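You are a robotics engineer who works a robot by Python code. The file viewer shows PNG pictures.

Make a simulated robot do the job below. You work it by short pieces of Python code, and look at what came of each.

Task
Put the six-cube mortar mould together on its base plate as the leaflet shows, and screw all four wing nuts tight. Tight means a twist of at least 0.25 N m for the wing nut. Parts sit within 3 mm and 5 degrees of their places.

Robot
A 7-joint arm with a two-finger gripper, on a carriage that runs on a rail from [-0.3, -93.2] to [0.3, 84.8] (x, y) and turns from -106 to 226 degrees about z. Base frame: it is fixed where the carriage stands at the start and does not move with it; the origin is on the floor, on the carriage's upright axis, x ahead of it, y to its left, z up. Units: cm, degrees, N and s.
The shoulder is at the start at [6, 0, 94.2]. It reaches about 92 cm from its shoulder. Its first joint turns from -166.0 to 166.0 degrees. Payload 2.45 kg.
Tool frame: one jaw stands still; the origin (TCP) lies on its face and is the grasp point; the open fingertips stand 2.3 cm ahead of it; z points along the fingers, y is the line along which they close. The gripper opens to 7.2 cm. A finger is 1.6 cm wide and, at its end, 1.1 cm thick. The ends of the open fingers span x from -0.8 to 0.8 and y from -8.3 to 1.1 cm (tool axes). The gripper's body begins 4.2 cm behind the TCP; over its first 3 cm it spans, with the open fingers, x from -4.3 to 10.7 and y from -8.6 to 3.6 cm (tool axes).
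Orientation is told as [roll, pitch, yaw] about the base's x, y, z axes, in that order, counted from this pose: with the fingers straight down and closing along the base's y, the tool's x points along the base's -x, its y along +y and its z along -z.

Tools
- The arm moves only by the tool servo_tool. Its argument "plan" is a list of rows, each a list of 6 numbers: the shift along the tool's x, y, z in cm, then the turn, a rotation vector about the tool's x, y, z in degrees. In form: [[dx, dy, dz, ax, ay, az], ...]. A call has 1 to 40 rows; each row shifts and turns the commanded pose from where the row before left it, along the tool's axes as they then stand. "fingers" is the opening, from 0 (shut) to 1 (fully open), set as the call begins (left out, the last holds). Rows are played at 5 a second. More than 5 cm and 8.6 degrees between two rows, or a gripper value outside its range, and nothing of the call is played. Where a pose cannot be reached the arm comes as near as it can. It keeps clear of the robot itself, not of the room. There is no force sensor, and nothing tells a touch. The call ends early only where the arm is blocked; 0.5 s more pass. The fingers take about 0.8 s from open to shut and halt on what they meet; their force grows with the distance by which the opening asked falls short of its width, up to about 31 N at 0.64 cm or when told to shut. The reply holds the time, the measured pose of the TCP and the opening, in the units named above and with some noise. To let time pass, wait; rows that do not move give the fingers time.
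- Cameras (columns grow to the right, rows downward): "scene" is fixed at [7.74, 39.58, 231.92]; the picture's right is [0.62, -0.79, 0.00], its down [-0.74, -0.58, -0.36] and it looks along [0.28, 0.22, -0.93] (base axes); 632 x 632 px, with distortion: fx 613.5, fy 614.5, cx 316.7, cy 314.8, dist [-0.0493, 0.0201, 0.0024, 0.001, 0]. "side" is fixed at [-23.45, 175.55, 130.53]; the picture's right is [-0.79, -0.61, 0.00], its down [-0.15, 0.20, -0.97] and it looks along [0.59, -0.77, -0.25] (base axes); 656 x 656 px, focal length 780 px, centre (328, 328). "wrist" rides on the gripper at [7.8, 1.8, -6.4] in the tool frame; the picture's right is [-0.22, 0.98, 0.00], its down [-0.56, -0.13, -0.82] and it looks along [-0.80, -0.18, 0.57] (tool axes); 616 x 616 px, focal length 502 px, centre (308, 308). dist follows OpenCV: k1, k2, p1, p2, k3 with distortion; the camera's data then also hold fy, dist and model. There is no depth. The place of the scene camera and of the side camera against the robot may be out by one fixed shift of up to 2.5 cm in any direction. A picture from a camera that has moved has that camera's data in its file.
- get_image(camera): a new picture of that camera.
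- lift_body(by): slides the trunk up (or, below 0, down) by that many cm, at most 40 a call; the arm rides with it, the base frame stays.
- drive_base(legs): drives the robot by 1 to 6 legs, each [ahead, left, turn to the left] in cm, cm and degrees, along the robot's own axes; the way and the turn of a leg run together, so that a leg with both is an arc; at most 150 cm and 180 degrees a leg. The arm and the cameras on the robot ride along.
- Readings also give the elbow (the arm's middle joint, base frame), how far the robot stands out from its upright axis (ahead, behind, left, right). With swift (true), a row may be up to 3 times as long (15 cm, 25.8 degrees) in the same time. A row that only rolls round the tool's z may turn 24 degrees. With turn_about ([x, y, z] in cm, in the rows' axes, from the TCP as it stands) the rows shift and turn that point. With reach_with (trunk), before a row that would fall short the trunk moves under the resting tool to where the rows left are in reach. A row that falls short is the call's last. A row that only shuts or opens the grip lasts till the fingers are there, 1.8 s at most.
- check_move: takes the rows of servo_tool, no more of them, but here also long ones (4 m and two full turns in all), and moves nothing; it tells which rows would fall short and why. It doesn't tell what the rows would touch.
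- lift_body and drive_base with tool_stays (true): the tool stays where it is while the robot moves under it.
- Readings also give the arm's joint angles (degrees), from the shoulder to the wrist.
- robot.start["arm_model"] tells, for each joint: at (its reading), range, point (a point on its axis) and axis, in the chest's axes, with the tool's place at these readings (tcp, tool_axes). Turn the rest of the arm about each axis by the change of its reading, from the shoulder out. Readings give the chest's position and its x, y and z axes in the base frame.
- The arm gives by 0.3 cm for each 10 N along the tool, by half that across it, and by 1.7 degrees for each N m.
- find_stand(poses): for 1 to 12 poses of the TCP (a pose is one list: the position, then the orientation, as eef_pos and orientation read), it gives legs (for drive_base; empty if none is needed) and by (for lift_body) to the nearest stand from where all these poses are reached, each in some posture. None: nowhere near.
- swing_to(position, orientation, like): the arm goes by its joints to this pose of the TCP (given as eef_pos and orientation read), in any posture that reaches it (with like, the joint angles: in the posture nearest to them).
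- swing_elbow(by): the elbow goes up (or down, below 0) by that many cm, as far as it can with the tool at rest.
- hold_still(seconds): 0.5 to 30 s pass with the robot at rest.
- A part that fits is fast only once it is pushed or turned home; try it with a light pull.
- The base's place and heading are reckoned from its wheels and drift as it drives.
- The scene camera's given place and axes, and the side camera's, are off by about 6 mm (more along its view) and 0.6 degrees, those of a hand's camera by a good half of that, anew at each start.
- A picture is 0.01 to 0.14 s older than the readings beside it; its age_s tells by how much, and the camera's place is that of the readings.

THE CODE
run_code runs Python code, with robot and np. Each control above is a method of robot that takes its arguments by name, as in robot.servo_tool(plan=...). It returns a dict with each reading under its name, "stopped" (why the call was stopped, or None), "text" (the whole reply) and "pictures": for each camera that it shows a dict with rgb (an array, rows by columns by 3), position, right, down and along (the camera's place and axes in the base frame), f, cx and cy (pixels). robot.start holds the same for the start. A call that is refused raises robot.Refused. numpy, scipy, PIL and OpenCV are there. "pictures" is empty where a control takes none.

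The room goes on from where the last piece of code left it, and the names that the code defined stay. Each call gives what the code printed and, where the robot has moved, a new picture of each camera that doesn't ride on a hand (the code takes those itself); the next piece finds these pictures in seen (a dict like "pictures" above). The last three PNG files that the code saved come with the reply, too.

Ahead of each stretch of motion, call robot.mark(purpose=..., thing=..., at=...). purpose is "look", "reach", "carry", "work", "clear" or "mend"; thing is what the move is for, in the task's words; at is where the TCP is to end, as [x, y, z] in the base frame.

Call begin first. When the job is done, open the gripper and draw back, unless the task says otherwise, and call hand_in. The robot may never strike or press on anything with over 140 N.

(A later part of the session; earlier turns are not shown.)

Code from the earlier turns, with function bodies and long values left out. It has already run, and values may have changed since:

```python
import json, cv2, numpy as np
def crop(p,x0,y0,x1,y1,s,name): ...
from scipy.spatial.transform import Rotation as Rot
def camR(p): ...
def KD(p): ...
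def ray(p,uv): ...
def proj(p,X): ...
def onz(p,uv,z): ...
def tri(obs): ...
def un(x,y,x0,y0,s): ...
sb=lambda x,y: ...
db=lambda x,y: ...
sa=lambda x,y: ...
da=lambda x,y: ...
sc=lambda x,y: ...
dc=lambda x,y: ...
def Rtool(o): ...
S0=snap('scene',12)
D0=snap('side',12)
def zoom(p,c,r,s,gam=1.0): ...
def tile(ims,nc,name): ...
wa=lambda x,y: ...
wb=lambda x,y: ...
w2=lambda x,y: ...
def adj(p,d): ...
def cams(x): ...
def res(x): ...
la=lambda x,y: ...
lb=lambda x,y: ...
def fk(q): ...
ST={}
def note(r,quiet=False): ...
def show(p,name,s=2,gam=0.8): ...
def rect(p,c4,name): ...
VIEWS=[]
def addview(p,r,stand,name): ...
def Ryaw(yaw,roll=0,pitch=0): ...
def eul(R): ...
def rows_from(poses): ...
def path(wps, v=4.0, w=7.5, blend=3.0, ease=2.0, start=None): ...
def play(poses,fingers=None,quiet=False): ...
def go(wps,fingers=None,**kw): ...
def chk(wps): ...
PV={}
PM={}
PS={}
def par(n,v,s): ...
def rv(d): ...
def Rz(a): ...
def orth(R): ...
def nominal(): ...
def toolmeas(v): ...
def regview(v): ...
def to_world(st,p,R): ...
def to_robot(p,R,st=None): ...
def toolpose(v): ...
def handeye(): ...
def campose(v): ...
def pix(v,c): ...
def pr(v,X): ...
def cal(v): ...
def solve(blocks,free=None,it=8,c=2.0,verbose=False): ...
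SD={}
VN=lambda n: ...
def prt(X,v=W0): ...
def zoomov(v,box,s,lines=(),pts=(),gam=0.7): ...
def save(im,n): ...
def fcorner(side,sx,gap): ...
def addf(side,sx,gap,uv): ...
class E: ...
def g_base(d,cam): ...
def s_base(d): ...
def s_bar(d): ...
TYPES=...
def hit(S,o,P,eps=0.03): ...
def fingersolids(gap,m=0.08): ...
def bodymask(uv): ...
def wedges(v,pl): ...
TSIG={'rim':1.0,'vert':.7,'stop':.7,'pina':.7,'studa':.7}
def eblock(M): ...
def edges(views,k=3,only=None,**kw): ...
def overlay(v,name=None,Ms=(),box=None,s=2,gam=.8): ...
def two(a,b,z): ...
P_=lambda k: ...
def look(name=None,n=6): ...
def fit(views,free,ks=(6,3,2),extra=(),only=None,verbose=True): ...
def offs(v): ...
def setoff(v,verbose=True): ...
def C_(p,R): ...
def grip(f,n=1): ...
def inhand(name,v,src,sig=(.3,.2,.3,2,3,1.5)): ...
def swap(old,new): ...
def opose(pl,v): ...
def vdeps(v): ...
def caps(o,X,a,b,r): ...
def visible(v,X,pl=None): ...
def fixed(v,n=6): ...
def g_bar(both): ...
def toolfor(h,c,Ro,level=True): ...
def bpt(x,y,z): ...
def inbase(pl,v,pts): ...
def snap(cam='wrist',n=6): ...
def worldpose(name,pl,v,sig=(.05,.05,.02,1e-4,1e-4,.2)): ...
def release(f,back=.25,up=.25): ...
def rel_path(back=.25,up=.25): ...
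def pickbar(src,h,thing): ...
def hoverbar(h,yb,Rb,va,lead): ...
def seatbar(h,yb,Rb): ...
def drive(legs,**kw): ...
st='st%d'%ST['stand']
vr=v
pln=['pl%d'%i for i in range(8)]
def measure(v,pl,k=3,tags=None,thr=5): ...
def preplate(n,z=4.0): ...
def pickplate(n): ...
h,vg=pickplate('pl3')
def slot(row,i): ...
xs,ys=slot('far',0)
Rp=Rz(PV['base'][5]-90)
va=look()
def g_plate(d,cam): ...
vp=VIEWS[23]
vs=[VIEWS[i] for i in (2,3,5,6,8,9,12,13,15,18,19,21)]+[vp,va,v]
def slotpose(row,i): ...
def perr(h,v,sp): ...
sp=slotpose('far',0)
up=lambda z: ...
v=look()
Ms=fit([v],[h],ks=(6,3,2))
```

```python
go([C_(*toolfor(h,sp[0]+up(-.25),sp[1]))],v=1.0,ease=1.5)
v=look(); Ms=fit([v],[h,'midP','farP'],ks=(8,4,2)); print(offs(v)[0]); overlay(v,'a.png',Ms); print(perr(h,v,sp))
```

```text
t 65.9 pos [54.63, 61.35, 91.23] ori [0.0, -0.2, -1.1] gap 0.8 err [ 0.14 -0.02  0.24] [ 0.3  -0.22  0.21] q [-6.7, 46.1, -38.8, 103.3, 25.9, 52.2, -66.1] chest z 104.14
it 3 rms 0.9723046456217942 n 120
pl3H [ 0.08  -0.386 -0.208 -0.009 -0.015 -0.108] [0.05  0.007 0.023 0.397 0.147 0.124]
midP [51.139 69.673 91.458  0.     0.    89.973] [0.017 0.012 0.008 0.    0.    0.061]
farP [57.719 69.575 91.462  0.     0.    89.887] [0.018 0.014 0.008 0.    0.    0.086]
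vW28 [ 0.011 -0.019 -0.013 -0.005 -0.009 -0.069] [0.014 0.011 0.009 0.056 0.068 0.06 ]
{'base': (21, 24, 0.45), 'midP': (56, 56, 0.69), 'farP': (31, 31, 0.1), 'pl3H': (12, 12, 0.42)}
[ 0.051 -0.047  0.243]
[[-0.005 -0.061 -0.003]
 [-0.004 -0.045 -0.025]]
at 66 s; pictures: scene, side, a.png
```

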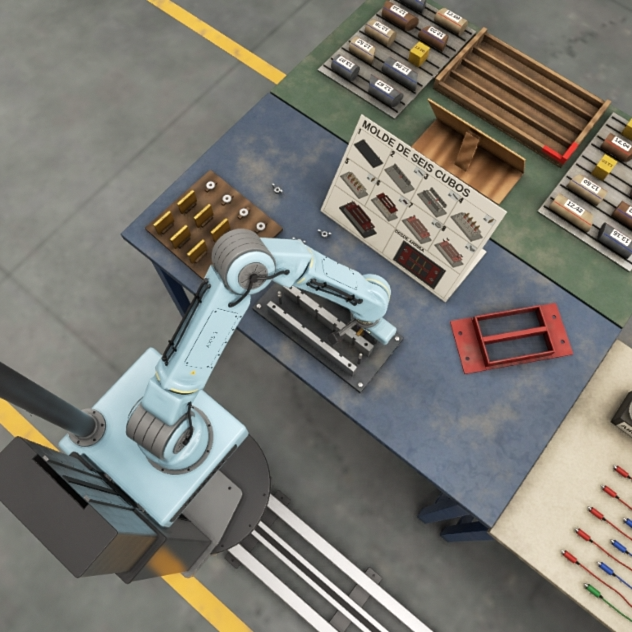

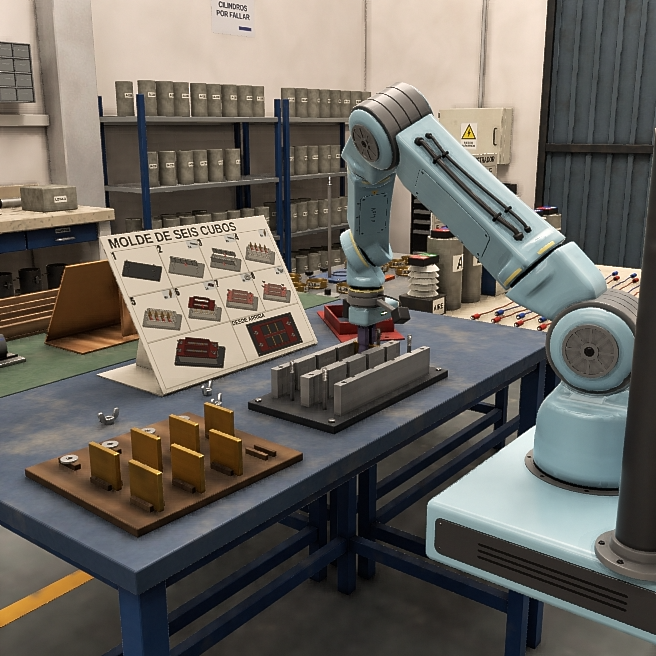

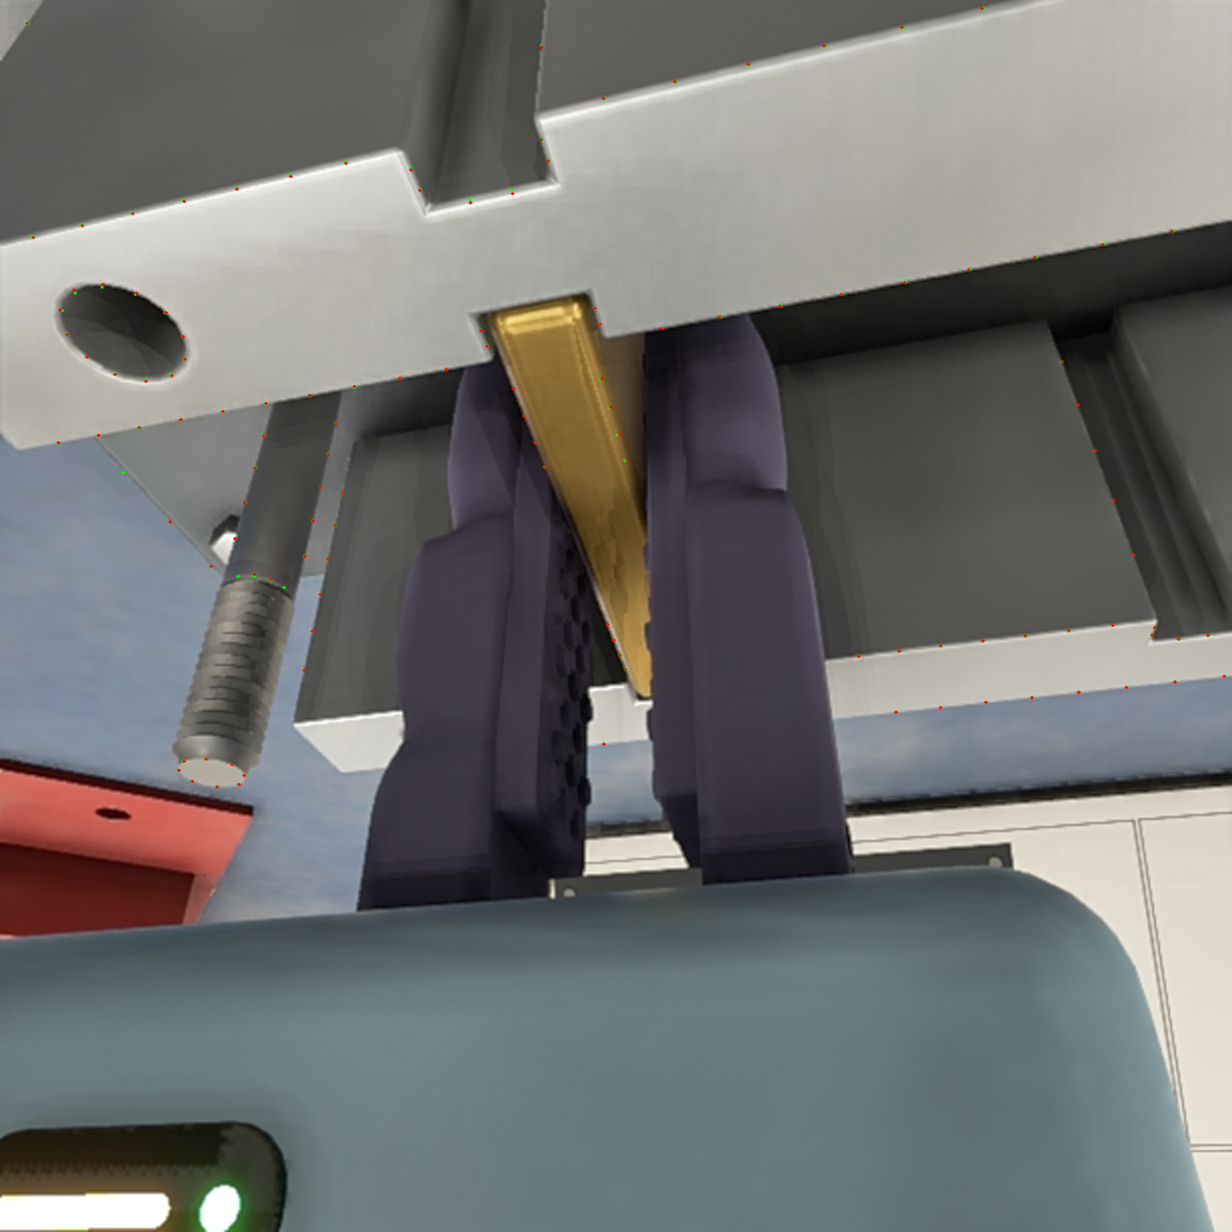

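```python
def place_world(h,name,sp):
    par(name,[*sp[0],0,0,np.degrees(np.arctan2(sp[1][1,0],sp[1][0,0]))],[.05,.05,.05,1e-4,1e-4,.7]); swap(h,('plate',name))
def plate_out(h,sp,nxt):
    place_world(h,h[:-1]+'P',sp)
    robot.mark(purpose='clear',thing='brass plate',at=list(map(float,ST['p']+[0,.2,7])))
    pre=rel_path(back=.22,up=.25)[1:]; play(pre,fingers=0.24,quiet=True); p1=pre[-1][0]
    if nxt is None: return
    ST['op']=np.array([-.0,-.05,-.02]); ST['oR']=rv([.1,0,.2])
    p,R=preplate(nxt,3.4); robot.mark(purpose='reach',thing='brass plate',at=list(map(float,p+[0,-.4,-3.7])))
    go([(p1+[0,0,7.2],ST['R']),C_(p+[0,-2,3.6],R),C_(p,R)],blend=2.5)
    v=look(); Ms=fit([v],[nxt],ks=(8,4,2),verbose=False); setoff(v)
    M=[M for M in Ms if M['pl'][1]==nxt]; print(nxt,PV[nxt],PV[nxt]-PM[nxt],len(M[0]['idx']),M[0]['nvis'],np.median(np.abs(eblock(M[0])[1]())))
    if np.abs(PV[nxt]-PM[nxt])[:3].max()>.2 or len(M[0]['idx'])<.7*M[0]['nvis']: overlay(v,'a.png',Ms); raise Exception('plate not where expected')
    return v
def plate_in(n,row,i):
    h,vg=pickplate(n)
    PM[h][1]=PV[h][1]=-.388; PS[h]=np.array([.06,.008,.05,.4,.2,.2])
    sp=slotpose(row,i); robot.mark(purpose='carry',thing='brass plate',at=list(map(float,sp[0]+[0,.4,-.25])))
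    p0=ST['p'].copy(); Rg=ST['R'].copy(); ST['op']=np.array([.06,-.02,.04]); ST['oR']=rv([0,-.15,.05])
    T=lambda z,d=(0,0,0):C_(*toolfor(h,sp[0]+up(z)+d,sp[1]))
    a=T(8.7); mid=a[0].copy(); mid[0]=p0[0]*.8+a[0][0]*.2; mid[1]=p0[1]-4
    go([(p0+[0,0,5],Rg),(mid,Rg),T(8.7,(0,.5,0)),T(6.3),T(5.4)],blend=1.5)
    v=look(); Ms=fit([v],[h],ks=(8,4,2),verbose=False); setoff(v); e=perr(h,v,sp); print('hover',PV[h],e.ravel())
    for tr in range(2):
        if np.abs(e[:,:2]).max()<.11: break
        go([T(5.15)],v=.5,ease=1)
        v=look(); Ms=fit([v],[],ks=(4,2),verbose=False); setoff(v); e=perr(h,v,sp); print('hover',e.ravel())
    go([T(5.05),T(4.3)],v=.4,ease=1,blend=0)
    v=look(); Ms=fit([v],[h],ks=(6,3,2),verbose=False); e=perr(h,v,sp); print('entered',PV[h],e.ravel())
    if e[:,2].max()>4.6: overlay(v,'a.png',Ms); raise Exception('did not enter')
    go([T(-.25)],v=1.0,ease=1.5)
    v=look(); Ms=fit([v],[h,'midP',row+'P'],ks=(8,4,2),verbose=False); e=perr(h,v,sp); print('home',PV[h],offs(v)[0],e.ravel())
    if abs(e[:,2]).max()>.12: overlay(v,'a.png',Ms); raise Exception('not home')
    return h,sp,v,Ms
plate_out(h,sp,'pl7')
h,sp,v,Ms=plate_in('pl7','far',1); overlay(v,'a.png',Ms)
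```

```text
t 70.4 pos [52.84, 101.82, 94.65] ori [-0.1, -0.3, -3.8] gap 1.72 err [-0.02  0.04 -0.03] [-0.02 -0.29  0.03] q [-56.3, 44.9, -44.7, 101.4, 23.9, 59.0, -19.0] chest z 104.34
actual - commanded [-0.037 -0.016  0.094] [-0.083 -0.339 -0.026]
pl7 [ 52.776 100.8    91.245   0.      0.     -3.207] [-0.008 -0.032 -0.017  0.     0.     0.337] 43 43 0.907151555521909
t 71.5 pos [52.95, 101.27, 90.84] ori [0.0, 0.4, -3.4] gap 1.72 err [ 0.09 -0.02 -0.01] [-0.06  0.06 -0.13] q [-53.7, 48.1, -41.3, 102.5, 28.2, 54.6, -20.9] chest z 104.33
actual - commanded [ 0.006  0.062 -0.028] [-0.089  0.095 -0.105]
in hand [ 0.004 -0.489 -0.445  0.031 -0.432  0.875]
t 72.2 pos [52.95, 101.24, 90.84] ori [-0.1, 0.5, -3.4] gap 0.8 err [ 0.09 -0.05 -0.01] [-0.15  0.17 -0.13] q [-53.7, 48.1, -41.3, 102.5, 28.1, 54.6, -20.9] chest z 104.33
t 75.3 pos [54.32, 67.23, 96.29] ori [-0.1, 0.6, -1.1] gap 0.8 err [-0.13  0.05 -0.08] [-0.07  0.02  0.04] q [-16.5, 40.0, -42.8, 105.5, 19.6, 57.4, -58.4] chest z 104.31
actual - commanded [-0.168  0.119 -0.027] [-0.151  0.032 -0.072]
hover [ 0.01  -0.385 -0.423  0.336 -0.355  0.329] [-0.259  0.161  5.299 -0.259  0.145  5.325]
t 76.0 pos [54.73, 66.95, 96.25] ori [0.0, 0.6, -1.2] gap 0.8 err [ 0.05 -0.09  0.04] [0.19 0.27 0.09] q [-16.0, 40.6, -42.5, 104.6, 19.6, 57.7, -58.5] chest z 104.31
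actual - commanded [-0.025  0.024 -0.011] [0.033 0.25  0.033]
hover [ 0.128 -0.073  5.153  0.128 -0.083  5.176]
t 76.6 pos [54.61, 66.96, 96.19] ori [-0.4, 0.2, -1.2] gap 0.8 err [ 0.07 -0.17 -0.01] [-0.03  0.1   0.2 ] q [-16.4, 40.3, -42.7, 105.2, 19.9, 56.9, -58.3] chest z 104.31
actual - commanded [-0.019  0.007  0.02 ] [-0.143  0.143  0.156]
hover [ 0.016 -0.024  5.188  0.016 -0.037  5.177]
t 77.5 pos [54.59, 67.15, 95.32] ori [-0.4, 0.2, -1.2] gap 0.8 err [ 0.05 -0.    0.  ] [-0.21 -0.01  0.32] q [-16.0, 41.0, -42.0, 105.6, 21.0, 55.6, -58.4] chest z 104.3
entered [ 0.014 -0.383 -0.421  0.271 -0.274  0.322] [ 0.009 -0.002  4.299  0.009 -0.014  4.296]
t 79.1 pos [54.65, 67.14, 90.98] ori [-0.2, 0.4, -1.4] gap 0.8 err [ 0.11 -0.01  0.21] [-0.07  0.27  0.12] q [-13.4, 44.8, -38.3, 106.8, 26.5, 49.8, -59.4] chest z 104.32
home [ 0.004 -0.387 -0.453 -0.002 -0.453 -0.033] [0.013 0.016 0.211] [ 0.053 -0.036 -0.022  0.053  0.012 -0.035]
at 79 s; pictures: scene, side, a.png
```

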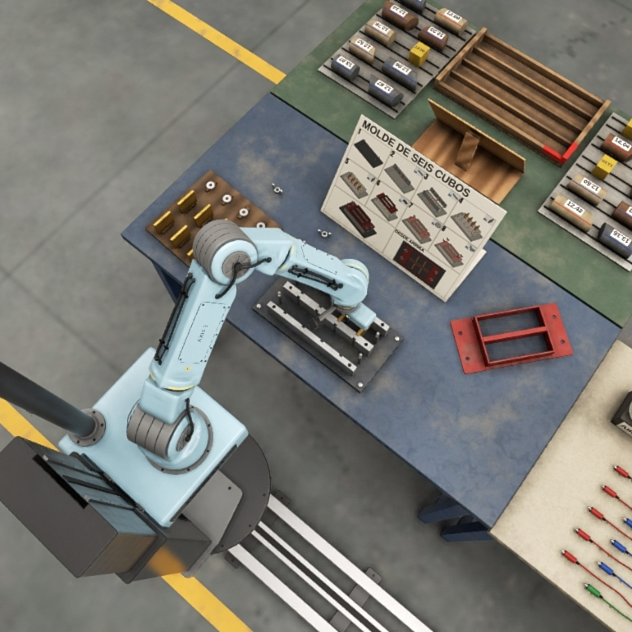

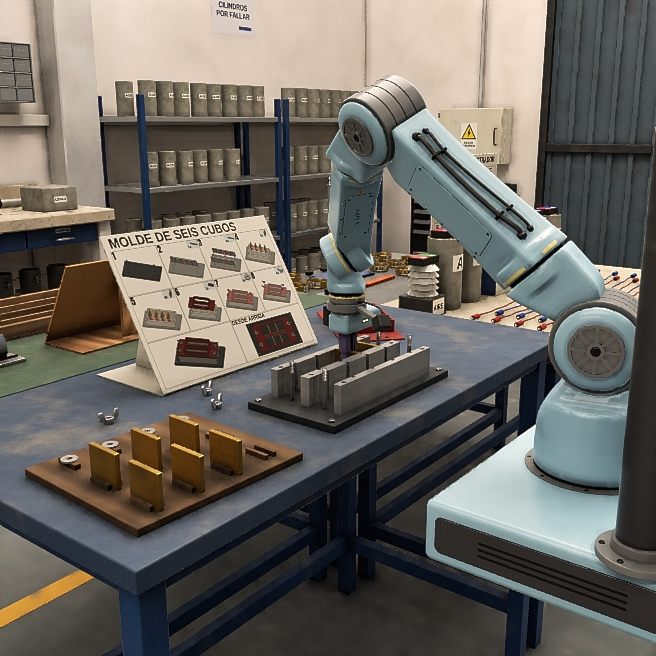

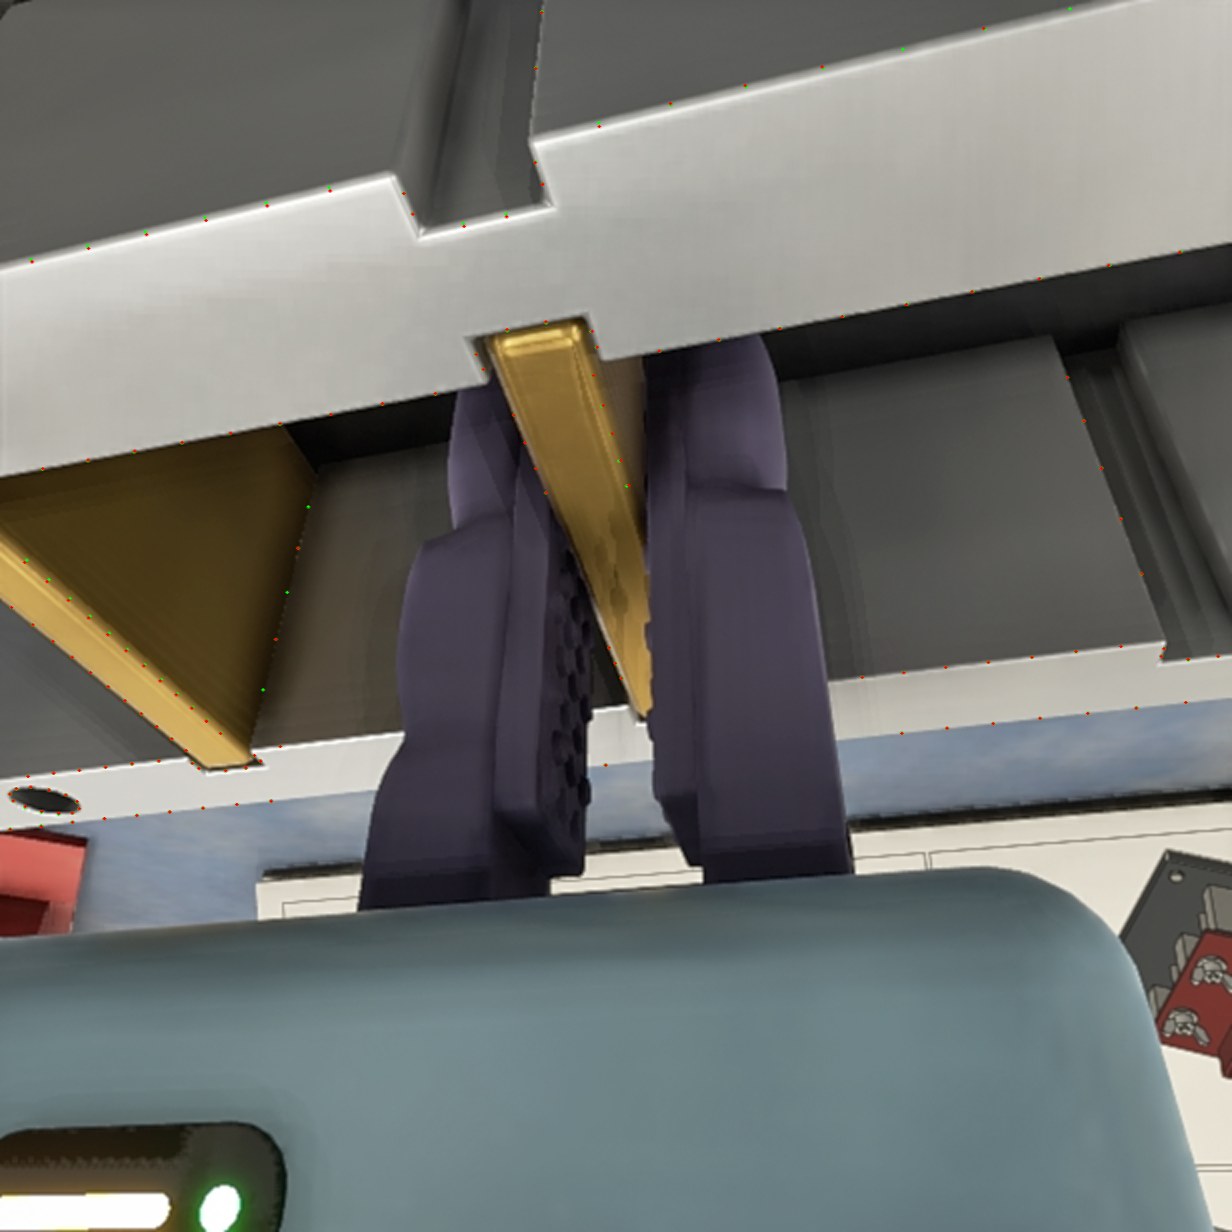

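```python
ST['mp']=np.array([0,0,.01]); ST['mr']=np.array([0,0,.12])
def setoff(v,verbose=True,k=.4):
    p,R=offs(v); r=np.degrees(Rot.from_matrix(R).as_rotvec())
    ST['op']=ST['mp']+k*(p-ST['mp']); ST['oR']=rv(ST['mr']+k*(r-ST['mr']))
    if verbose: print('actual - commanded',p,r)
def meanoff(): ST['op']=ST['mp'].copy(); ST['oR']=rv(ST['mr'])
def plate_in(n,row,i):
    h,vg=pickplate(n)
    PM[h][1]=PV[h][1]=-.388; PS[h]=np.array([.06,.008,.05,.4,.2,.2])
    sp=slotpose(row,i); robot.mark(purpose='carry',thing='brass plate',at=list(map(float,sp[0]+[0,.4,-.25])))
    p0=ST['p'].copy(); Rg=ST['R'].copy(); meanoff()
    T=lambda z,d=(0,0,0):C_(*toolfor(h,sp[0]+up(z)+d,sp[1]))
    a=T(8.7); mid=a[0].copy(); mid[0]=p0[0]*.8+a[0][0]*.2; mid[1]=p0[1]-4
    play(path([(p0+[0,0,5],Rg),(mid,Rg),T(8.7,(0,.5,0)),T(6.5),T(5.6)],blend=1.5,ease=2.5)+[T(5.4),T(5.35)])
    v=look(); Ms=fit([v],[h],ks=(8,4,2),verbose=False); setoff(v); e=perr(h,v,sp); print('hover',PV[h],e.ravel())
    for tr in range(2):
        if np.abs(e[:,:2]).max()<.14: break
        go([T(5.15)],v=.5,ease=1)
        v=look(); Ms=fit([v],[],ks=(4,2),verbose=False); setoff(v,k=.7); e=perr(h,v,sp); print('hover',e.ravel())
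    go([T(5.05),T(4.3)],v=.4,ease=1,blend=0)
    v=look(); Ms=fit([v],[h],ks=(6,3,2),verbose=False); e=perr(h,v,sp); print('entered',PV[h],e.ravel())
    if e[:,2].max()>4.6: overlay(v,'a.png',Ms); raise Exception('did not enter')
    go([T(-.25)],v=1.0,ease=1.5)
    v=look(); Ms=fit([v],[h,'midP',row+'P'],ks=(8,4,2),verbose=False); e=perr(h,v,sp); print('home',PV[h],offs(v)[0],e.ravel())
    if abs(e[:,2]).max()>.12: overlay(v,'a.png',Ms); raise Exception('not home')
    return h,sp,v,Ms
plate_out(h,sp,'pl6')
h,sp,v,Ms=plate_in('pl6','far',2); overlay(v,'a.png',Ms,s=1)
plate_out(h,sp,'pl5')
h,sp,v,Ms=plate_in('pl5','far',3); overlay(v,'b.png',Ms,s=1)
```

```text
t 83.6 pos [53.16, 107.88, 94.67] ori [-0.4, 0.1, -3.1] gap 1.74 err [-0.06 -0.3  -0.01] [-0.29  0.12  0.3 ] q [-60.2, 48.8, -45.0, 93.4, 22.2, 64.9, -14.0] chest z 104.18
actual - commanded [-0.071 -0.22   0.091] [-0.307  0.176  0.324]
pl6 [ 53.172 107.136  91.268   0.      0.     -3.22 ] [ 0.03  -0.09   0.004  0.     0.    -0.112] 38 38 0.4363940219036968
t 84.7 pos [53.12, 107.61, 90.93] ori [0.0, -0.4, -3.4] gap 1.74 err [-0.14 -0.09  0.  ] [-0.15 -0.33  0.11] q [-58.7, 51.4, -42.6, 95.3, 27.0, 59.2, -14.5] chest z 104.18
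actual - commanded [-0.075 -0.152  0.089] [-0.182 -0.26   0.06 ]
in hand [-0.017 -0.423 -0.245  0.038  0.333  0.53 ]
t 85.5 pos [53.1, 107.62, 90.92] ori [0.0, -0.4, -3.4] gap 0.8 err [-0.16 -0.08 -0.01] [-0.15 -0.33  0.11] q [-58.8, 51.4, -42.6, 95.3, 27.1, 59.1, -14.5] chest z 104.18
t 89.2 pos [54.59, 72.9, 96.49] ori [-0.1, -0.3, -1.0] gap 0.8 err [ 0.07 -0.09 -0.06] [-0.06  0.03  0.23] q [-23.7, 38.6, -42.9, 107.7, 20.5, 55.3, -52.0] chest z 104.21
snap: scene changed between frames wrist [0.077 0.488 0.    0.    0.465 0.   ]
actual - commanded [-0.017  0.01   0.049] [-0.044  0.061  0.271]
hover [-0.007 -0.385 -0.245  0.256  0.445  0.431] [-0.04   0.054  5.38  -0.04   0.001  5.397]
t 90.3 pos [54.47, 72.88, 95.43] ori [-0.1, -0.3, -1.5] gap 0.8 err [-0.07 -0.11 -0.05] [0.14 0.17 0.17] q [-23.1, 39.6, -42.1, 108.0, 22.1, 53.9, -52.0] chest z 104.21
entered [ 0.001 -0.385 -0.248  0.274  0.528  0.366] [0.001 0.    4.224 0.001 0.006 4.255]
t 91.9 pos [54.59, 72.93, 91.11] ori [-0.3, -0.6, -1.4] gap 0.8 err [ 0.04 -0.06  0.18] [-0.05 -0.05  0.21] q [-21.4, 43.9, -39.6, 109.4, 28.9, 48.2, -54.5] chest z 104.24
home [-0.017 -0.389 -0.278 -0.017  0.326  0.005] [ 0.017 -0.023  0.197] [ 0.061 -0.081 -0.037  0.061 -0.042 -0.059]
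t 96.2 pos [53.56, 114.73, 94.52] ori [-0.3, -0.2, -3.6] gap 1.71 err [-0.05  0.19 -0.16] [-0.21 -0.18 -0.07] q [-62.7, 53.3, -44.7, 83.4, 20.7, 70.6, -7.3] chest z 104.21
actual - commanded [-0.058  0.059 -0.071] [-0.22  -0.202 -0.014]
pl5 [ 53.521 113.567  91.253   0.      0.     -3.177] [ 0.005 -0.025 -0.01   0.     0.     0.069] 43 43 0.6254244134512682
t 97.2 pos [53.53, 113.94, 90.89] ori [0.2, 0.1, -3.0] gap 1.71 err [-0.08 -0.08 -0.09] [0.12 0.01 0.33] q [-61.2, 55.5, -42.4, 85.4, 24.4, 65.6, -8.5] chest z 104.21
actual - commanded [-0.005 -0.034 -0.048] [ 0.026 -0.002  0.268]
in hand [ 0.028 -0.423 -0.335 -0.109 -0.085 -0.717]
t 98.0 pos [53.52, 113.95, 90.87] ori [0.1, 0.1, -3.0] gap 0.8 err [-0.09 -0.07 -0.11] [0.02 0.01 0.33] q [-61.3, 55.6, -42.4, 85.4, 24.4, 65.6, -8.4] chest z 104.21
t 101.4 pos [54.78, 78.71, 96.42] ori [0.0, 0.2, -1.6] gap 0.8 err [ 0.2  -0.06 -0.04] [-0.11  0.12 -0.27] q [-31.0, 38.9, -43.8, 107.9, 20.6, 56.0, -45.4] chest z 104.24
actual - commanded [ 0.049 -0.081 -0.028] [-0.315  0.074 -0.223]
hover [ 0.013 -0.386 -0.34   0.311 -0.013  0.349] [ 0.051 -0.069  5.312  0.051 -0.064  5.325]
t 102.7 pos [54.69, 78.72, 95.4] ori [-0.6, 0.0, -1.5] gap 0.8 err [ 0.14 -0.08 -0.02] [-0.42  0.02 -0.  ] q [-30.9, 39.7, -43.1, 108.6, 22.2, 53.9, -45.3] chest z 104.24
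entered [ 0.02  -0.384 -0.342  0.283  0.078  0.323] [0.056 0.004 4.321 0.056 0.002 4.316]
t 104.2 pos [54.65, 78.85, 91.03] ori [-0.4, 0.0, -1.3] gap 0.8 err [0.1  0.05 0.16] [-0.24  0.11  0.17] q [-28.5, 43.9, -39.8, 109.8, 28.5, 48.4, -47.6] chest z 104.2
home [ 0.028 -0.39  -0.378 -0.168 -0.101 -0.016] [ 0.089 -0.013  0.153] [ 0.073 -0.04  -0.05   0.073 -0.022 -0.061]
at 104 s; pictures: scene, side, a.png, b.png
```

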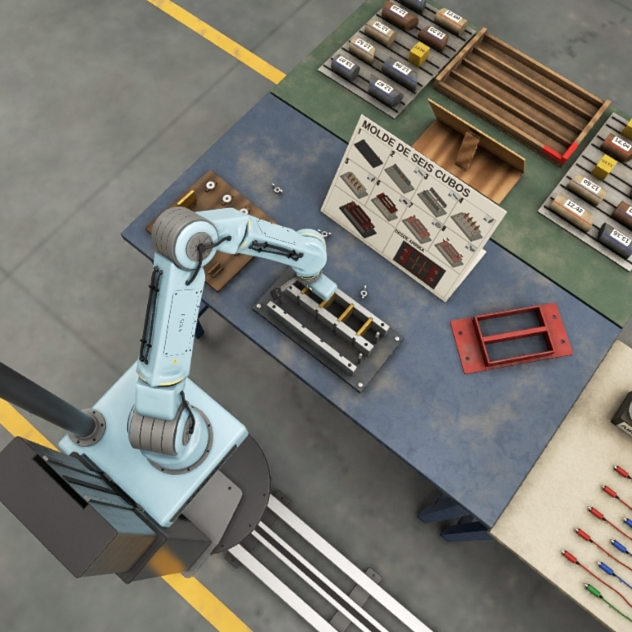

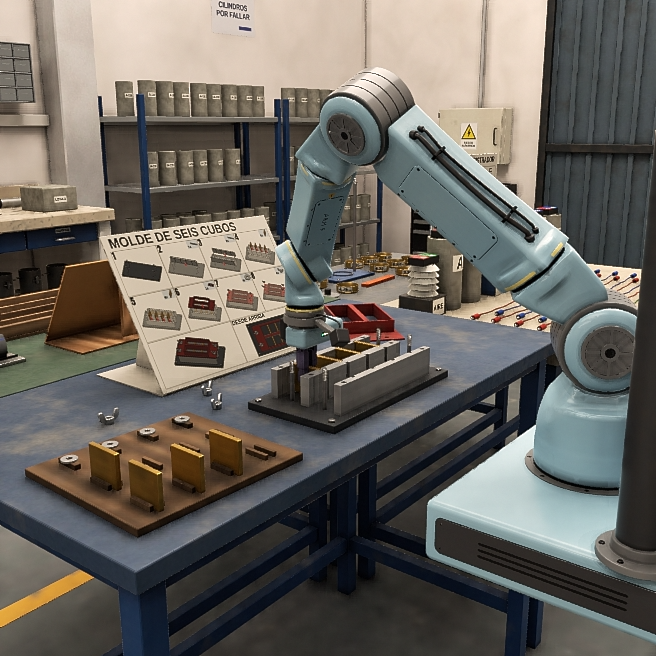

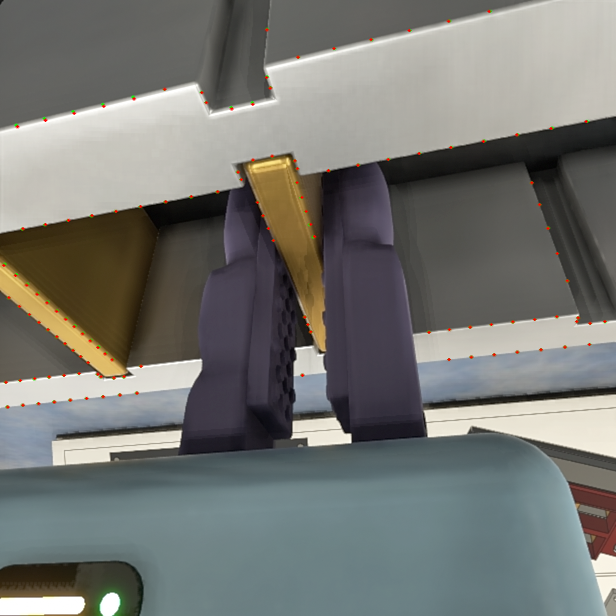

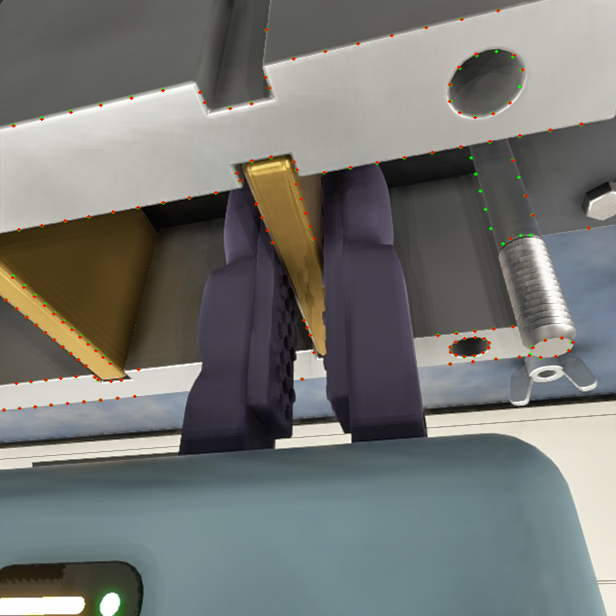

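```python
par('nearP',[*bpt(-.035,6.612,5),0,0,PV['base'][5]+180.05],[.03,.03,.01,1e-4,1e-4,.1])
for n in ('midP','farP'): PM[n]=PV[n].copy()
plate_out(h,sp,'pl4')
h,sp,v,Ms=plate_in('pl4','near',0); overlay(v,'a.png',Ms,s=1); overlay(VIEWS[-2],'b.png',s=1)
for n,t_ in (('midP','mid'),('farP','side'),('nearP','side')): print(n,inbase((t_,n),v,[[11.8,0,0],[-11.8,0,0]]).ravel())
```

```text
t 108.7 pos [54.03, 121.01, 94.45] ori [-0.1, -0.1, -3.2] gap 1.75 err [ 0.09  0.07 -0.23] [-0.01 -0.09 -0.1 ] q [-63.3, 58.3, -44.1, 70.9, 18.3, 78.0, -2.3] chest z 104.02
actual - commanded [-0.003  0.045 -0.119] [ 0.034 -0.118 -0.024]
pl4 [ 53.831 120.021  91.241   0.      0.     -2.787] [-0.01   0.036 -0.021  0.     0.     0.023] 42 42 0.9133109031404287
t 109.8 pos [53.95, 120.47, 90.89] ori [-0.1, -0.1, -3.2] gap 1.75 err [ 0.04 -0.01 -0.09] [-0.09 -0.14 -0.26] q [-62.8, 60.4, -42.6, 73.3, 21.5, 72.8, -2.2] chest z 104.02
actual - commanded [ 0.054 -0.009 -0.072] [-0.071 -0.117 -0.202]
in hand [ 0.016 -0.399 -0.347  0.081  0.075  0.429]
t 110.6 pos [53.94, 120.48, 90.9] ori [-0.1, -0.1, -3.2] gap 0.81 err [ 0.03  0.   -0.08] [-0.09 -0.14 -0.26] q [-62.8, 60.4, -42.6, 73.3, 21.5, 72.8, -2.2] chest z 104.02
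t 115.2 pos [47.83, 61.36, 96.32] ori [0.0, -0.3, 0.4] gap 0.81 err [ 0.11 -0.04 -0.12] [ 0.08 -0.22 -0.05] q [-9.2, 34.8, -42.8, 115.0, 21.5, 50.1, -68.8] chest z 104.22
actual - commanded [-0.065 -0.048 -0.049] [ 0.035 -0.223 -0.171]
hover [ 0.017 -0.385 -0.332  0.343  0.108  0.15 ] [-0.052 -0.028  5.285 -0.052 -0.009  5.266]
t 116.5 pos [47.8, 61.37, 95.39] ori [-0.3, -0.2, 0.5] gap 0.81 err [ 0.05 -0.05 -0.04] [ 0.06 -0.18  0.04] q [-9.4, 36.2, -43.0, 115.5, 23.7, 49.0, -70.0] chest z 104.26
entered [ 0.038 -0.384 -0.353  0.26   0.19  -0.012] [-0.04  -0.025  4.28  -0.04   0.003  4.271]
t 118.1 pos [47.75, 61.38, 91.02] ori [-0.3, -0.1, 0.5] gap 0.81 err [-0.02 -0.04  0.16] [-0.03  0.   -0.13] q [-6.0, 40.3, -38.2, 116.7, 30.2, 42.7, -72.1] chest z 104.3
home [ 0.016 -0.387 -0.348  0.057  0.04  -0.068] [-0.098 -0.03   0.231] [-0.043 -0.043 -0.005 -0.043 -0.03  -0.013]
midP [ 11.867  -0.017   4.985 -11.733  -0.019   4.985]
farP [ 11.786  -6.573   4.998 -11.814  -6.563   4.998]
nearP [-11.841   6.618   4.986  11.759   6.601   4.986]
at 118 s; pictures: scene, side, a.png, b.png
```

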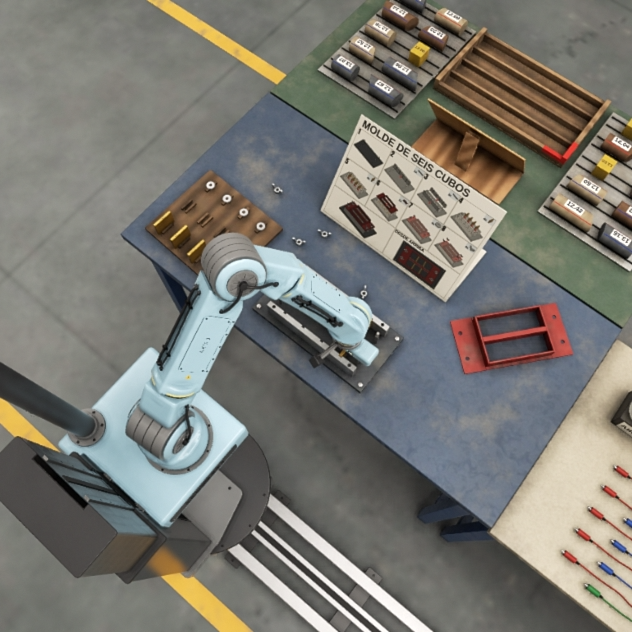

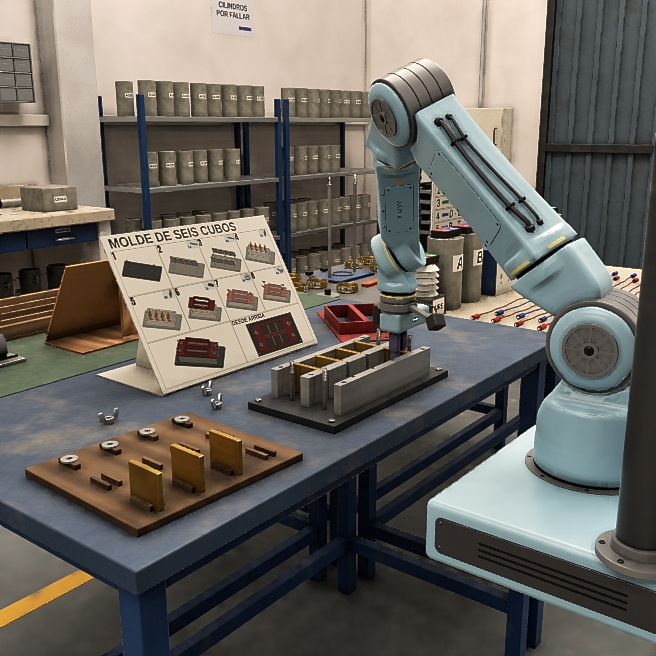

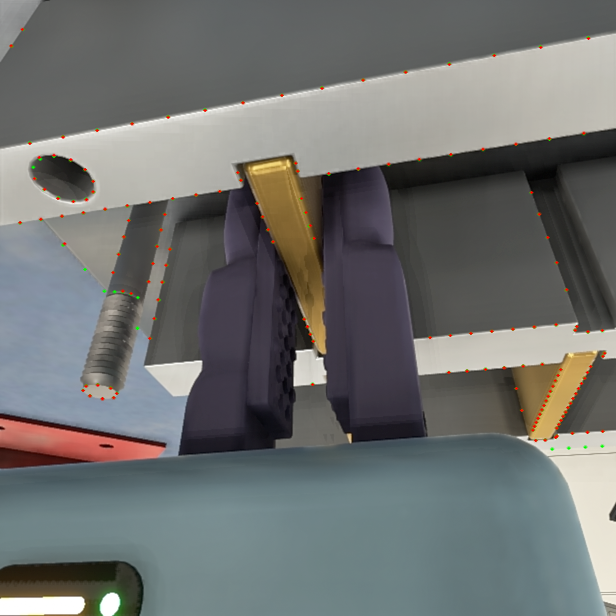

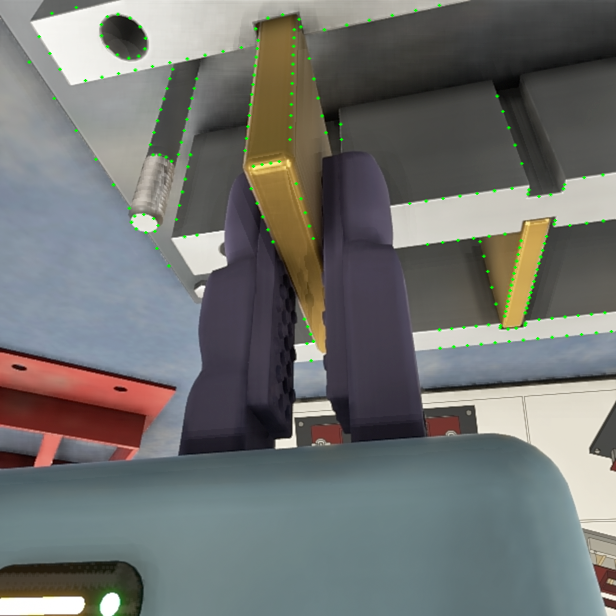

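```python
plate_out(h,sp,'pl2')
h,sp,v,Ms=plate_in('pl2','near',1); overlay(v,'a.png',Ms,s=1)
plate_out(h,sp,'pl1')
h,sp,v,Ms=plate_in('pl1','near',2); overlay(v,'b.png',Ms,s=1)
plate_out(h,sp,'pl0')
h,sp,v,Ms=plate_in('pl0','near',3); overlay(v,'c.png',Ms,s=1)
```

```text
t 123.0 pos [44.63, 108.65, 94.48] ori [-0.1, -0.3, -3.4] gap 1.71 err [-0.08 -0.01 -0.21] [-0.02 -0.29  0.1 ] q [-70.9, 42.3, -46.6, 108.8, 26.9, 55.0, -9.9] chest z 104.32
actual - commanded [-0.176  0.023 -0.12 ] [-0.087 -0.204  0.045]
pl2 [ 44.673 107.632  91.259   0.      0.     -3.29 ] [ 0.043 -0.057 -0.008  0.     0.    -0.08 ] 43 43 0.5030774382308847
t 124.0 pos [44.68, 108.14, 90.87] ori [-0.1, -0.2, -3.4] gap 1.71 err [-0.12  0.03 -0.13] [-0.15 -0.28  0.07] q [-68.1, 45.2, -43.1, 110.4, 32.1, 49.8, -12.0] chest z 104.33
actual - commanded [-0.153 -0.034 -0.072] [-0.141 -0.284  0.073]
in hand [-0.061 -0.423 -0.335  0.094  0.208 -0.434]
t 124.8 pos [44.58, 108.2, 90.89] ori [-0.1, -0.2, -3.4] gap 0.82 err [-0.22  0.09 -0.11] [-0.15 -0.28  0.07] q [-68.2, 45.2, -43.1, 110.5, 32.1, 49.8, -11.9] chest z 104.32
t 128.5 pos [47.69, 67.06, 96.42] ori [0.1, -0.2, 0.7] gap 0.82 err [ 0.04 -0.14 -0.03] [0.19 0.01 0.09] q [-18.1, 33.2, -44.2, 118.9, 22.7, 48.4, -63.1] chest z 104.26
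actual - commanded [-0.028 -0.041  0.009] [0.135 0.113 0.046]
hover [-0.134 -0.383 -0.333  0.228  0.229  0.258] [ 0.033 -0.007  5.339  0.033 -0.02   5.352]
t 129.6 pos [47.66, 67.09, 95.39] ori [-0.3, -0.5, 0.8] gap 0.82 err [ 0.07 -0.12 -0.01] [-0.02 -0.23  0.37] q [-17.4, 34.1, -43.1, 119.7, 24.8, 46.0, -63.5] chest z 104.26
entered [-0.113 -0.383 -0.346  0.27   0.332  0.074] [-0.063  0.015  4.262 -0.063  0.014  4.256]
t 131.2 pos [47.67, 67.13, 91.03] ori [-0.3, -0.2, 0.7] gap 0.82 err [ 0.06 -0.08  0.19] [0.02 0.18 0.09] q [-14.1, 38.6, -38.9, 120.8, 32.7, 40.3, -67.3] chest z 104.27
home [-0.061 -0.387 -0.338  0.074  0.202  0.019] [-0.034  0.004  0.268] [-0.063 -0.001  0.006 -0.063  0.004 -0.007]
t 135.9 pos [45.13, 114.88, 94.5] ori [-0.1, -0.1, -3.6] gap 1.7 err [ 0.04 -0.15 -0.19] [-0.01 -0.09  0.22] q [-73.8, 47.4, -47.2, 98.9, 25.5, 62.1, -4.7] chest z 104.26
actual - commanded [ 0.038 -0.085 -0.123] [-0.094 -0.088  0.11 ]
pl1 [ 45.028 114.005  91.258   0.      0.     -3.241] [ 0.039 -0.056 -0.008  0.     0.     0.292] 40 41 0.6058284069417789
t 136.9 pos [45.13, 114.6, 90.8] ori [-0.1, -0.2, -3.6] gap 1.7 err [ 0.05  0.08 -0.2 ] [-0.15 -0.23 -0.16] q [-72.2, 50.0, -44.5, 100.8, 30.0, 57.0, -5.9] chest z 104.26
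actual - commanded [ 0.01  -0.025 -0.123] [-0.174 -0.21  -0.207]
in hand [-0.133 -0.427 -0.397  0.125  0.183  1.651]
t 137.6 pos [44.91, 114.45, 90.87] ori [-0.1, -0.1, -3.6] gap 0.78 err [-0.17 -0.07 -0.13] [-0.14 -0.13 -0.16] q [-72.3, 50.0, -44.6, 100.8, 30.0, 57.1, -5.8] chest z 104.26
t 141.4 pos [47.59, 72.87, 96.3] ori [-0.4, -0.5, 0.5] gap 0.78 err [-0.02 -0.17 -0.09] [-0.27 -0.32  0.1 ] q [-27.7, 32.5, -46.1, 121.6, 24.5, 46.6, -56.3] chest z 104.26
actual - commanded [-0.051 -0.069 -0.058] [-0.194 -0.359  0.024]
hover [-0.095 -0.383 -0.329  0.275  0.157  0.183] [-0.059 -0.064  5.235 -0.059 -0.068  5.197]
t 142.3 pos [47.64, 72.97, 95.44] ori [-0.1, 0.0, 0.5] gap 0.78 err [-0.03 -0.09  0.  ] [0.1  0.02 0.19] q [-26.8, 33.7, -45.0, 121.6, 25.6, 46.0, -56.8] chest z 104.26
entered [-0.072 -0.382 -0.346  0.27   0.257 -0.007] [-0.033  0.007  4.235 -0.033  0.02   4.265]
t 143.9 pos [47.71, 72.95, 91.04] ori [-0.3, -0.2, 0.6] gap 0.78 err [ 0.02 -0.11  0.17] [-0.11 -0.09  0.1 ] q [-22.3, 37.7, -39.0, 123.1, 33.6, 39.0, -60.1] chest z 104.28
home [-0.133 -0.384 -0.35   0.14   0.155 -0.052] [-0.033 -0.03   0.211] [ 0.056 -0.01  -0.014  0.056 -0.008 -0.022]
t 148.7 pos [45.37, 121.44, 94.6] ori [-0.2, -0.1, -3.6] gap 1.74 err [-0.08  0.03 -0.08] [-0.11 -0.09  0.26] q [-74.6, 52.0, -46.1, 87.2, 22.3, 69.3, 1.5] chest z 104.21
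actual - commanded [-0.074  0.013 -0.015] [-0.101 -0.008  0.24 ]
pl0 [ 45.355 120.44   91.242   0.      0.     -2.667] [ 0.017 -0.004 -0.022  0.     0.     0.909] 42 42 0.9830922699740904
t 149.8 pos [45.42, 120.92, 90.76] ori [0.0, 0.0, -3.0] gap 1.74 err [-0.04 -0.   -0.18] [-0.04 -0.   -0.08] q [-74.0, 55.0, -44.8, 89.4, 27.3, 64.4, -0.5] chest z 104.34
actual - commanded [-0.066  0.001 -0.138] [-0.108  0.01  -0.104]
in hand [ 0.01  -0.375 -0.454  0.068 -0.01   0.552]
t 150.5 pos [45.43, 120.9, 90.75] ori [0.0, 0.0, -3.0] gap 0.78 err [-0.03 -0.02 -0.19] [-0.04 -0.   -0.08] q [-73.9, 55.0, -44.8, 89.4, 27.3, 64.4, -0.5] chest z 104.33
t 154.4 pos [47.91, 78.83, 96.25] ori [0.0, 0.0, 0.3] gap 0.78 err [ 0.11  0.01 -0.08] [ 0.07 -0.01 -0.04] q [-35.5, 32.4, -45.9, 121.8, 24.5, 46.9, -48.4] chest z 104.31
actual - commanded [ 0.033  0.003 -0.091] [ 0.138 -0.141 -0.142]
hover [-0.005 -0.382 -0.422  0.2    0.012  0.218] [0.055 0.026 5.222 0.055 0.035 5.21 ]
t 155.6 pos [47.84, 78.73, 95.29] ori [-0.2, 0.2, 0.3] gap 0.78 err [ 0.07 -0.09 -0.06] [0.05 0.16 0.02] q [-34.8, 33.5, -45.0, 122.0, 25.6, 45.9, -48.7] chest z 104.31
entered [ 0.018 -0.383 -0.44   0.278  0.073  0.011] [ 0.007 -0.     4.31   0.007  0.021  4.334]
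t 157.3 pos [47.65, 78.83, 90.89] ori [-0.2, -0.1, 0.5] gap 0.78 err [-0.15  0.01  0.11] [ 0.13 -0.08  0.02] q [-31.1, 38.0, -40.1, 123.6, 34.5, 39.4, -53.1] chest z 104.29
home [ 0.009 -0.386 -0.44   0.056 -0.044 -0.065] [-0.042 -0.001  0.204] [-0.041 -0.018 -0.014 -0.041 -0.012 -0.019]
at 157 s; pictures: scene, side, a.png, b.png, c.png
```

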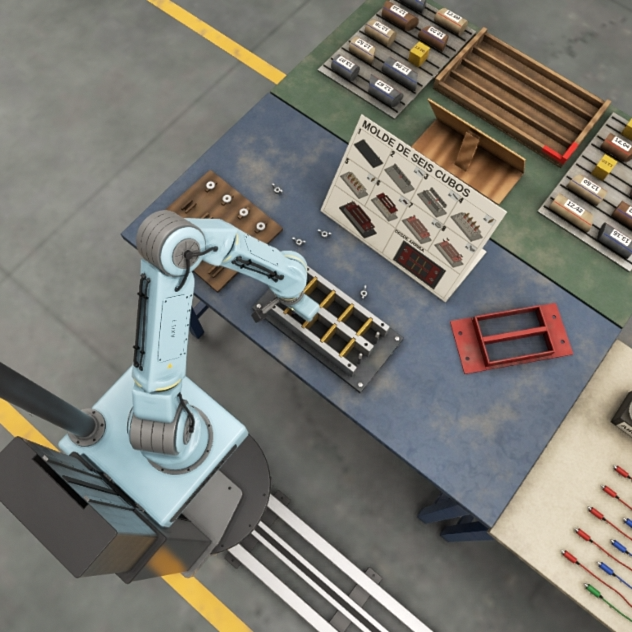

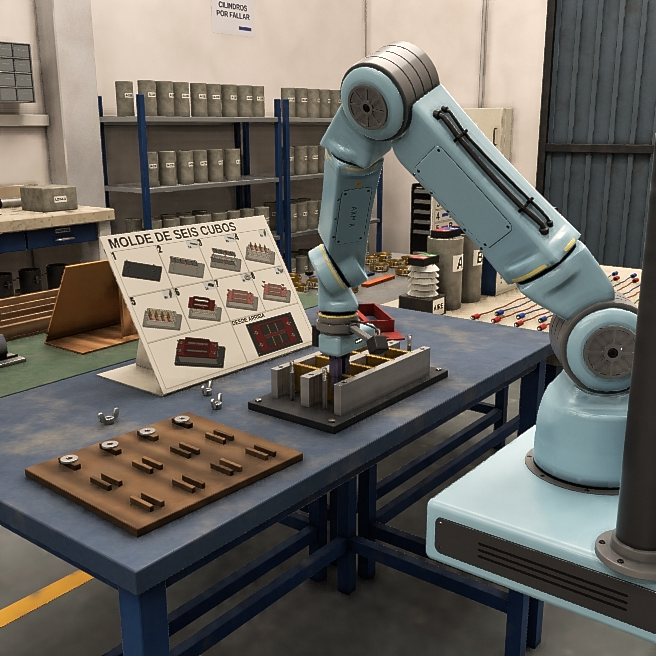

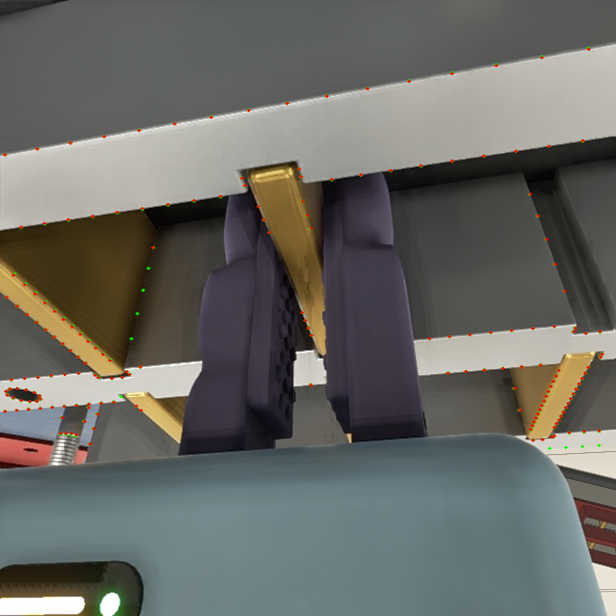

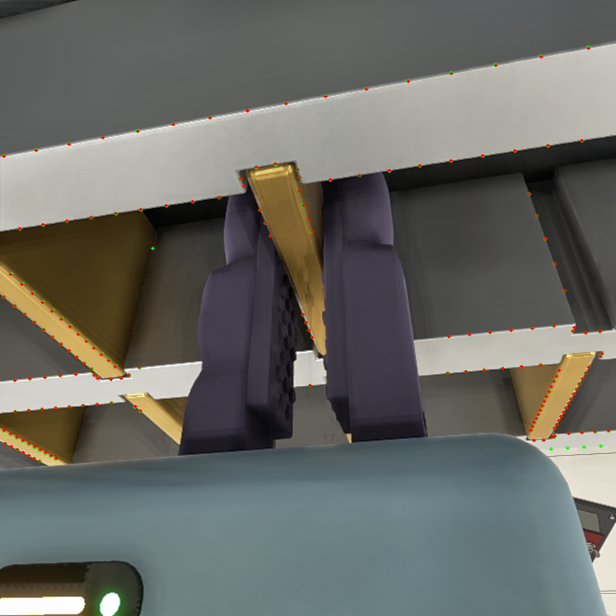

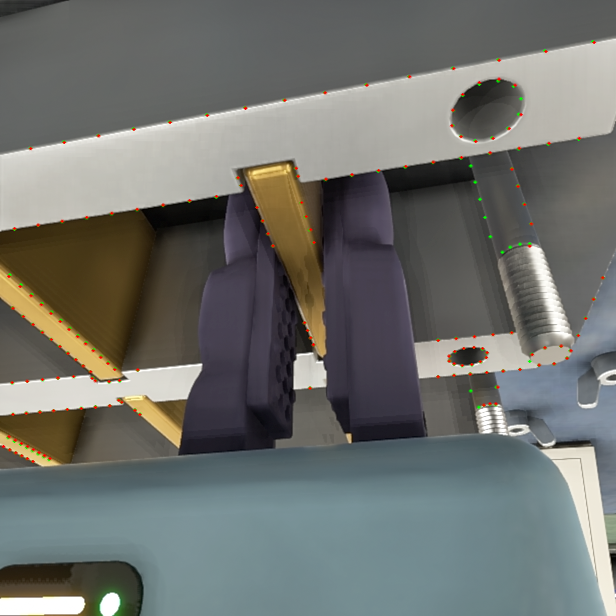

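```python
def g_frame(d,cam):
    L,W,t,hr,Lo,Wo,H,wl,ww,rb=d; e=E(); hx,hy=12.6,3.4
    def rect(x0,x1,y0,y1,z,nx,ny,tag,pol=0):
        C=[(x1,y1),(x0,y1),(x0,y0),(x1,y0)]
        for i in range(4): e.line([*C[i],z],[*C[(i+1)%4],z],nx if i%2==0 else ny,pol,tag,m=1)
    C=[(L,W),(-L,W),(-L,-W),(L,-W)]
    for i in range(4): e.line([*C[i],t],[*C[(i+1)%4],t],30 if i%2==0 else 16,0,'fl',m=1)
    rect(-Lo,Lo,-Wo,Wo,H,24,14,'ft'); rect(-Lo+wl,Lo-wl,rb,Wo-ww,H,24,8,'ft'); rect(-Lo+wl,Lo-wl,-Wo+ww,-rb,H,24,8,'ft')
    rect(-Lo,Lo,-Wo,Wo,t,12,10,'fb')
    for a in (1,-1):
        for b in (1,-1):
            e.circ([a*hx,b*hy,t],hr,12,0,'hole'); e.line([a*Lo,b*Wo,t+.3],[a*Lo,b*Wo,H-.3],4,0,'vert')
        e.line([-Lo+wl,a*rb,0],[Lo-wl,a*rb,0],16,0,'fr',m=1); e.line([-Lo+wl,a*(Wo-ww),0],[Lo-wl,a*(Wo-ww),0],16,0,'fr',m=1)
        for b in (1,-1): e.line([a*(Lo-wl),b*rb,0],[a*(Lo-wl),b*(Wo-ww),0],6,0,'fr',m=1)
    return e.out()
def s_frame(d):
    L,W,t,hr,Lo,Wo,H,wl,ww,rb=d
    return [('b',[Lo-wl,-W,0],[L,W,t]),('b',[-L,-W,0],[-Lo+wl,W,t]),('b',[-L,Wo-ww,0],[L,W,t]),('b',[-L,-W,0],[L,-Wo+ww,t]),
            ('b',[-Lo,Wo-ww,0],[Lo,Wo,H]),('b',[-Lo,-Wo,0],[Lo,-Wo+ww,H]),('b',[Lo-wl,-Wo,0],[Lo,Wo,H]),('b',[-Lo,-Wo,0],[-Lo+wl,Wo,H]),('b',[-Lo,-rb,0],[Lo,rb,H])]
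TYPES['frame']=(g_frame,s_frame,['dframe']); TSIG.update(fl=.6,ft=.5,fb=.8,fr=1.0)
cS=cal(S0); hs=[onz(cS,sc(*a),85.36) for a in [(401,215),(437,343),(871,134),(913,258)]]
fp=two((hs[2]+hs[3])/2,(hs[0]+hs[1])/2,85.05); print(fp)
Q=Rz(fp[5]); loc=lambda X:(X-fp[:3])@Q
print([loc(onz(cS,sc(*a),85.36)) for a in [(353,158),(880,65),(966,322),(428,420)]])
X,_=tri([(cS,sc(474,133)),(cal(D0),dc(176,190))]); print(loc(X),_)
print([loc(onz(cS,sc(*a),X[2])) for a in [(474,133),(802,78),(871,309),(541,370),(512,240),(828,184),(520,260),(835,204)]])
```

```text
[np.float64(77.83822978730882), np.float64(30.924075038501023), 85.05, 0, 0, np.float64(-40.898572309982114)]
[array([-14.268,   6.865,   0.31 ]), array([14.338,  7.021,  0.31 ]), array([14.224, -7.16 ,  0.31 ]), array([-14.136,  -7.211,   0.31 ])]
[-8.765  6.125  3.139] [0.06, 0.06]
[array([-8.739,  6.184,  3.139]), array([8.707, 6.13 , 3.139]), array([ 8.307, -6.302,  3.139]), array([-8.843, -6.393,  3.139]), array([-8.406,  0.349,  3.139]), array([8.232, 0.39 , 3.139]), array([-8.3  , -0.733,  3.139]), array([ 8.249, -0.695,  3.139])]
at 157 s; pictures: none, as the robot has not moved
```

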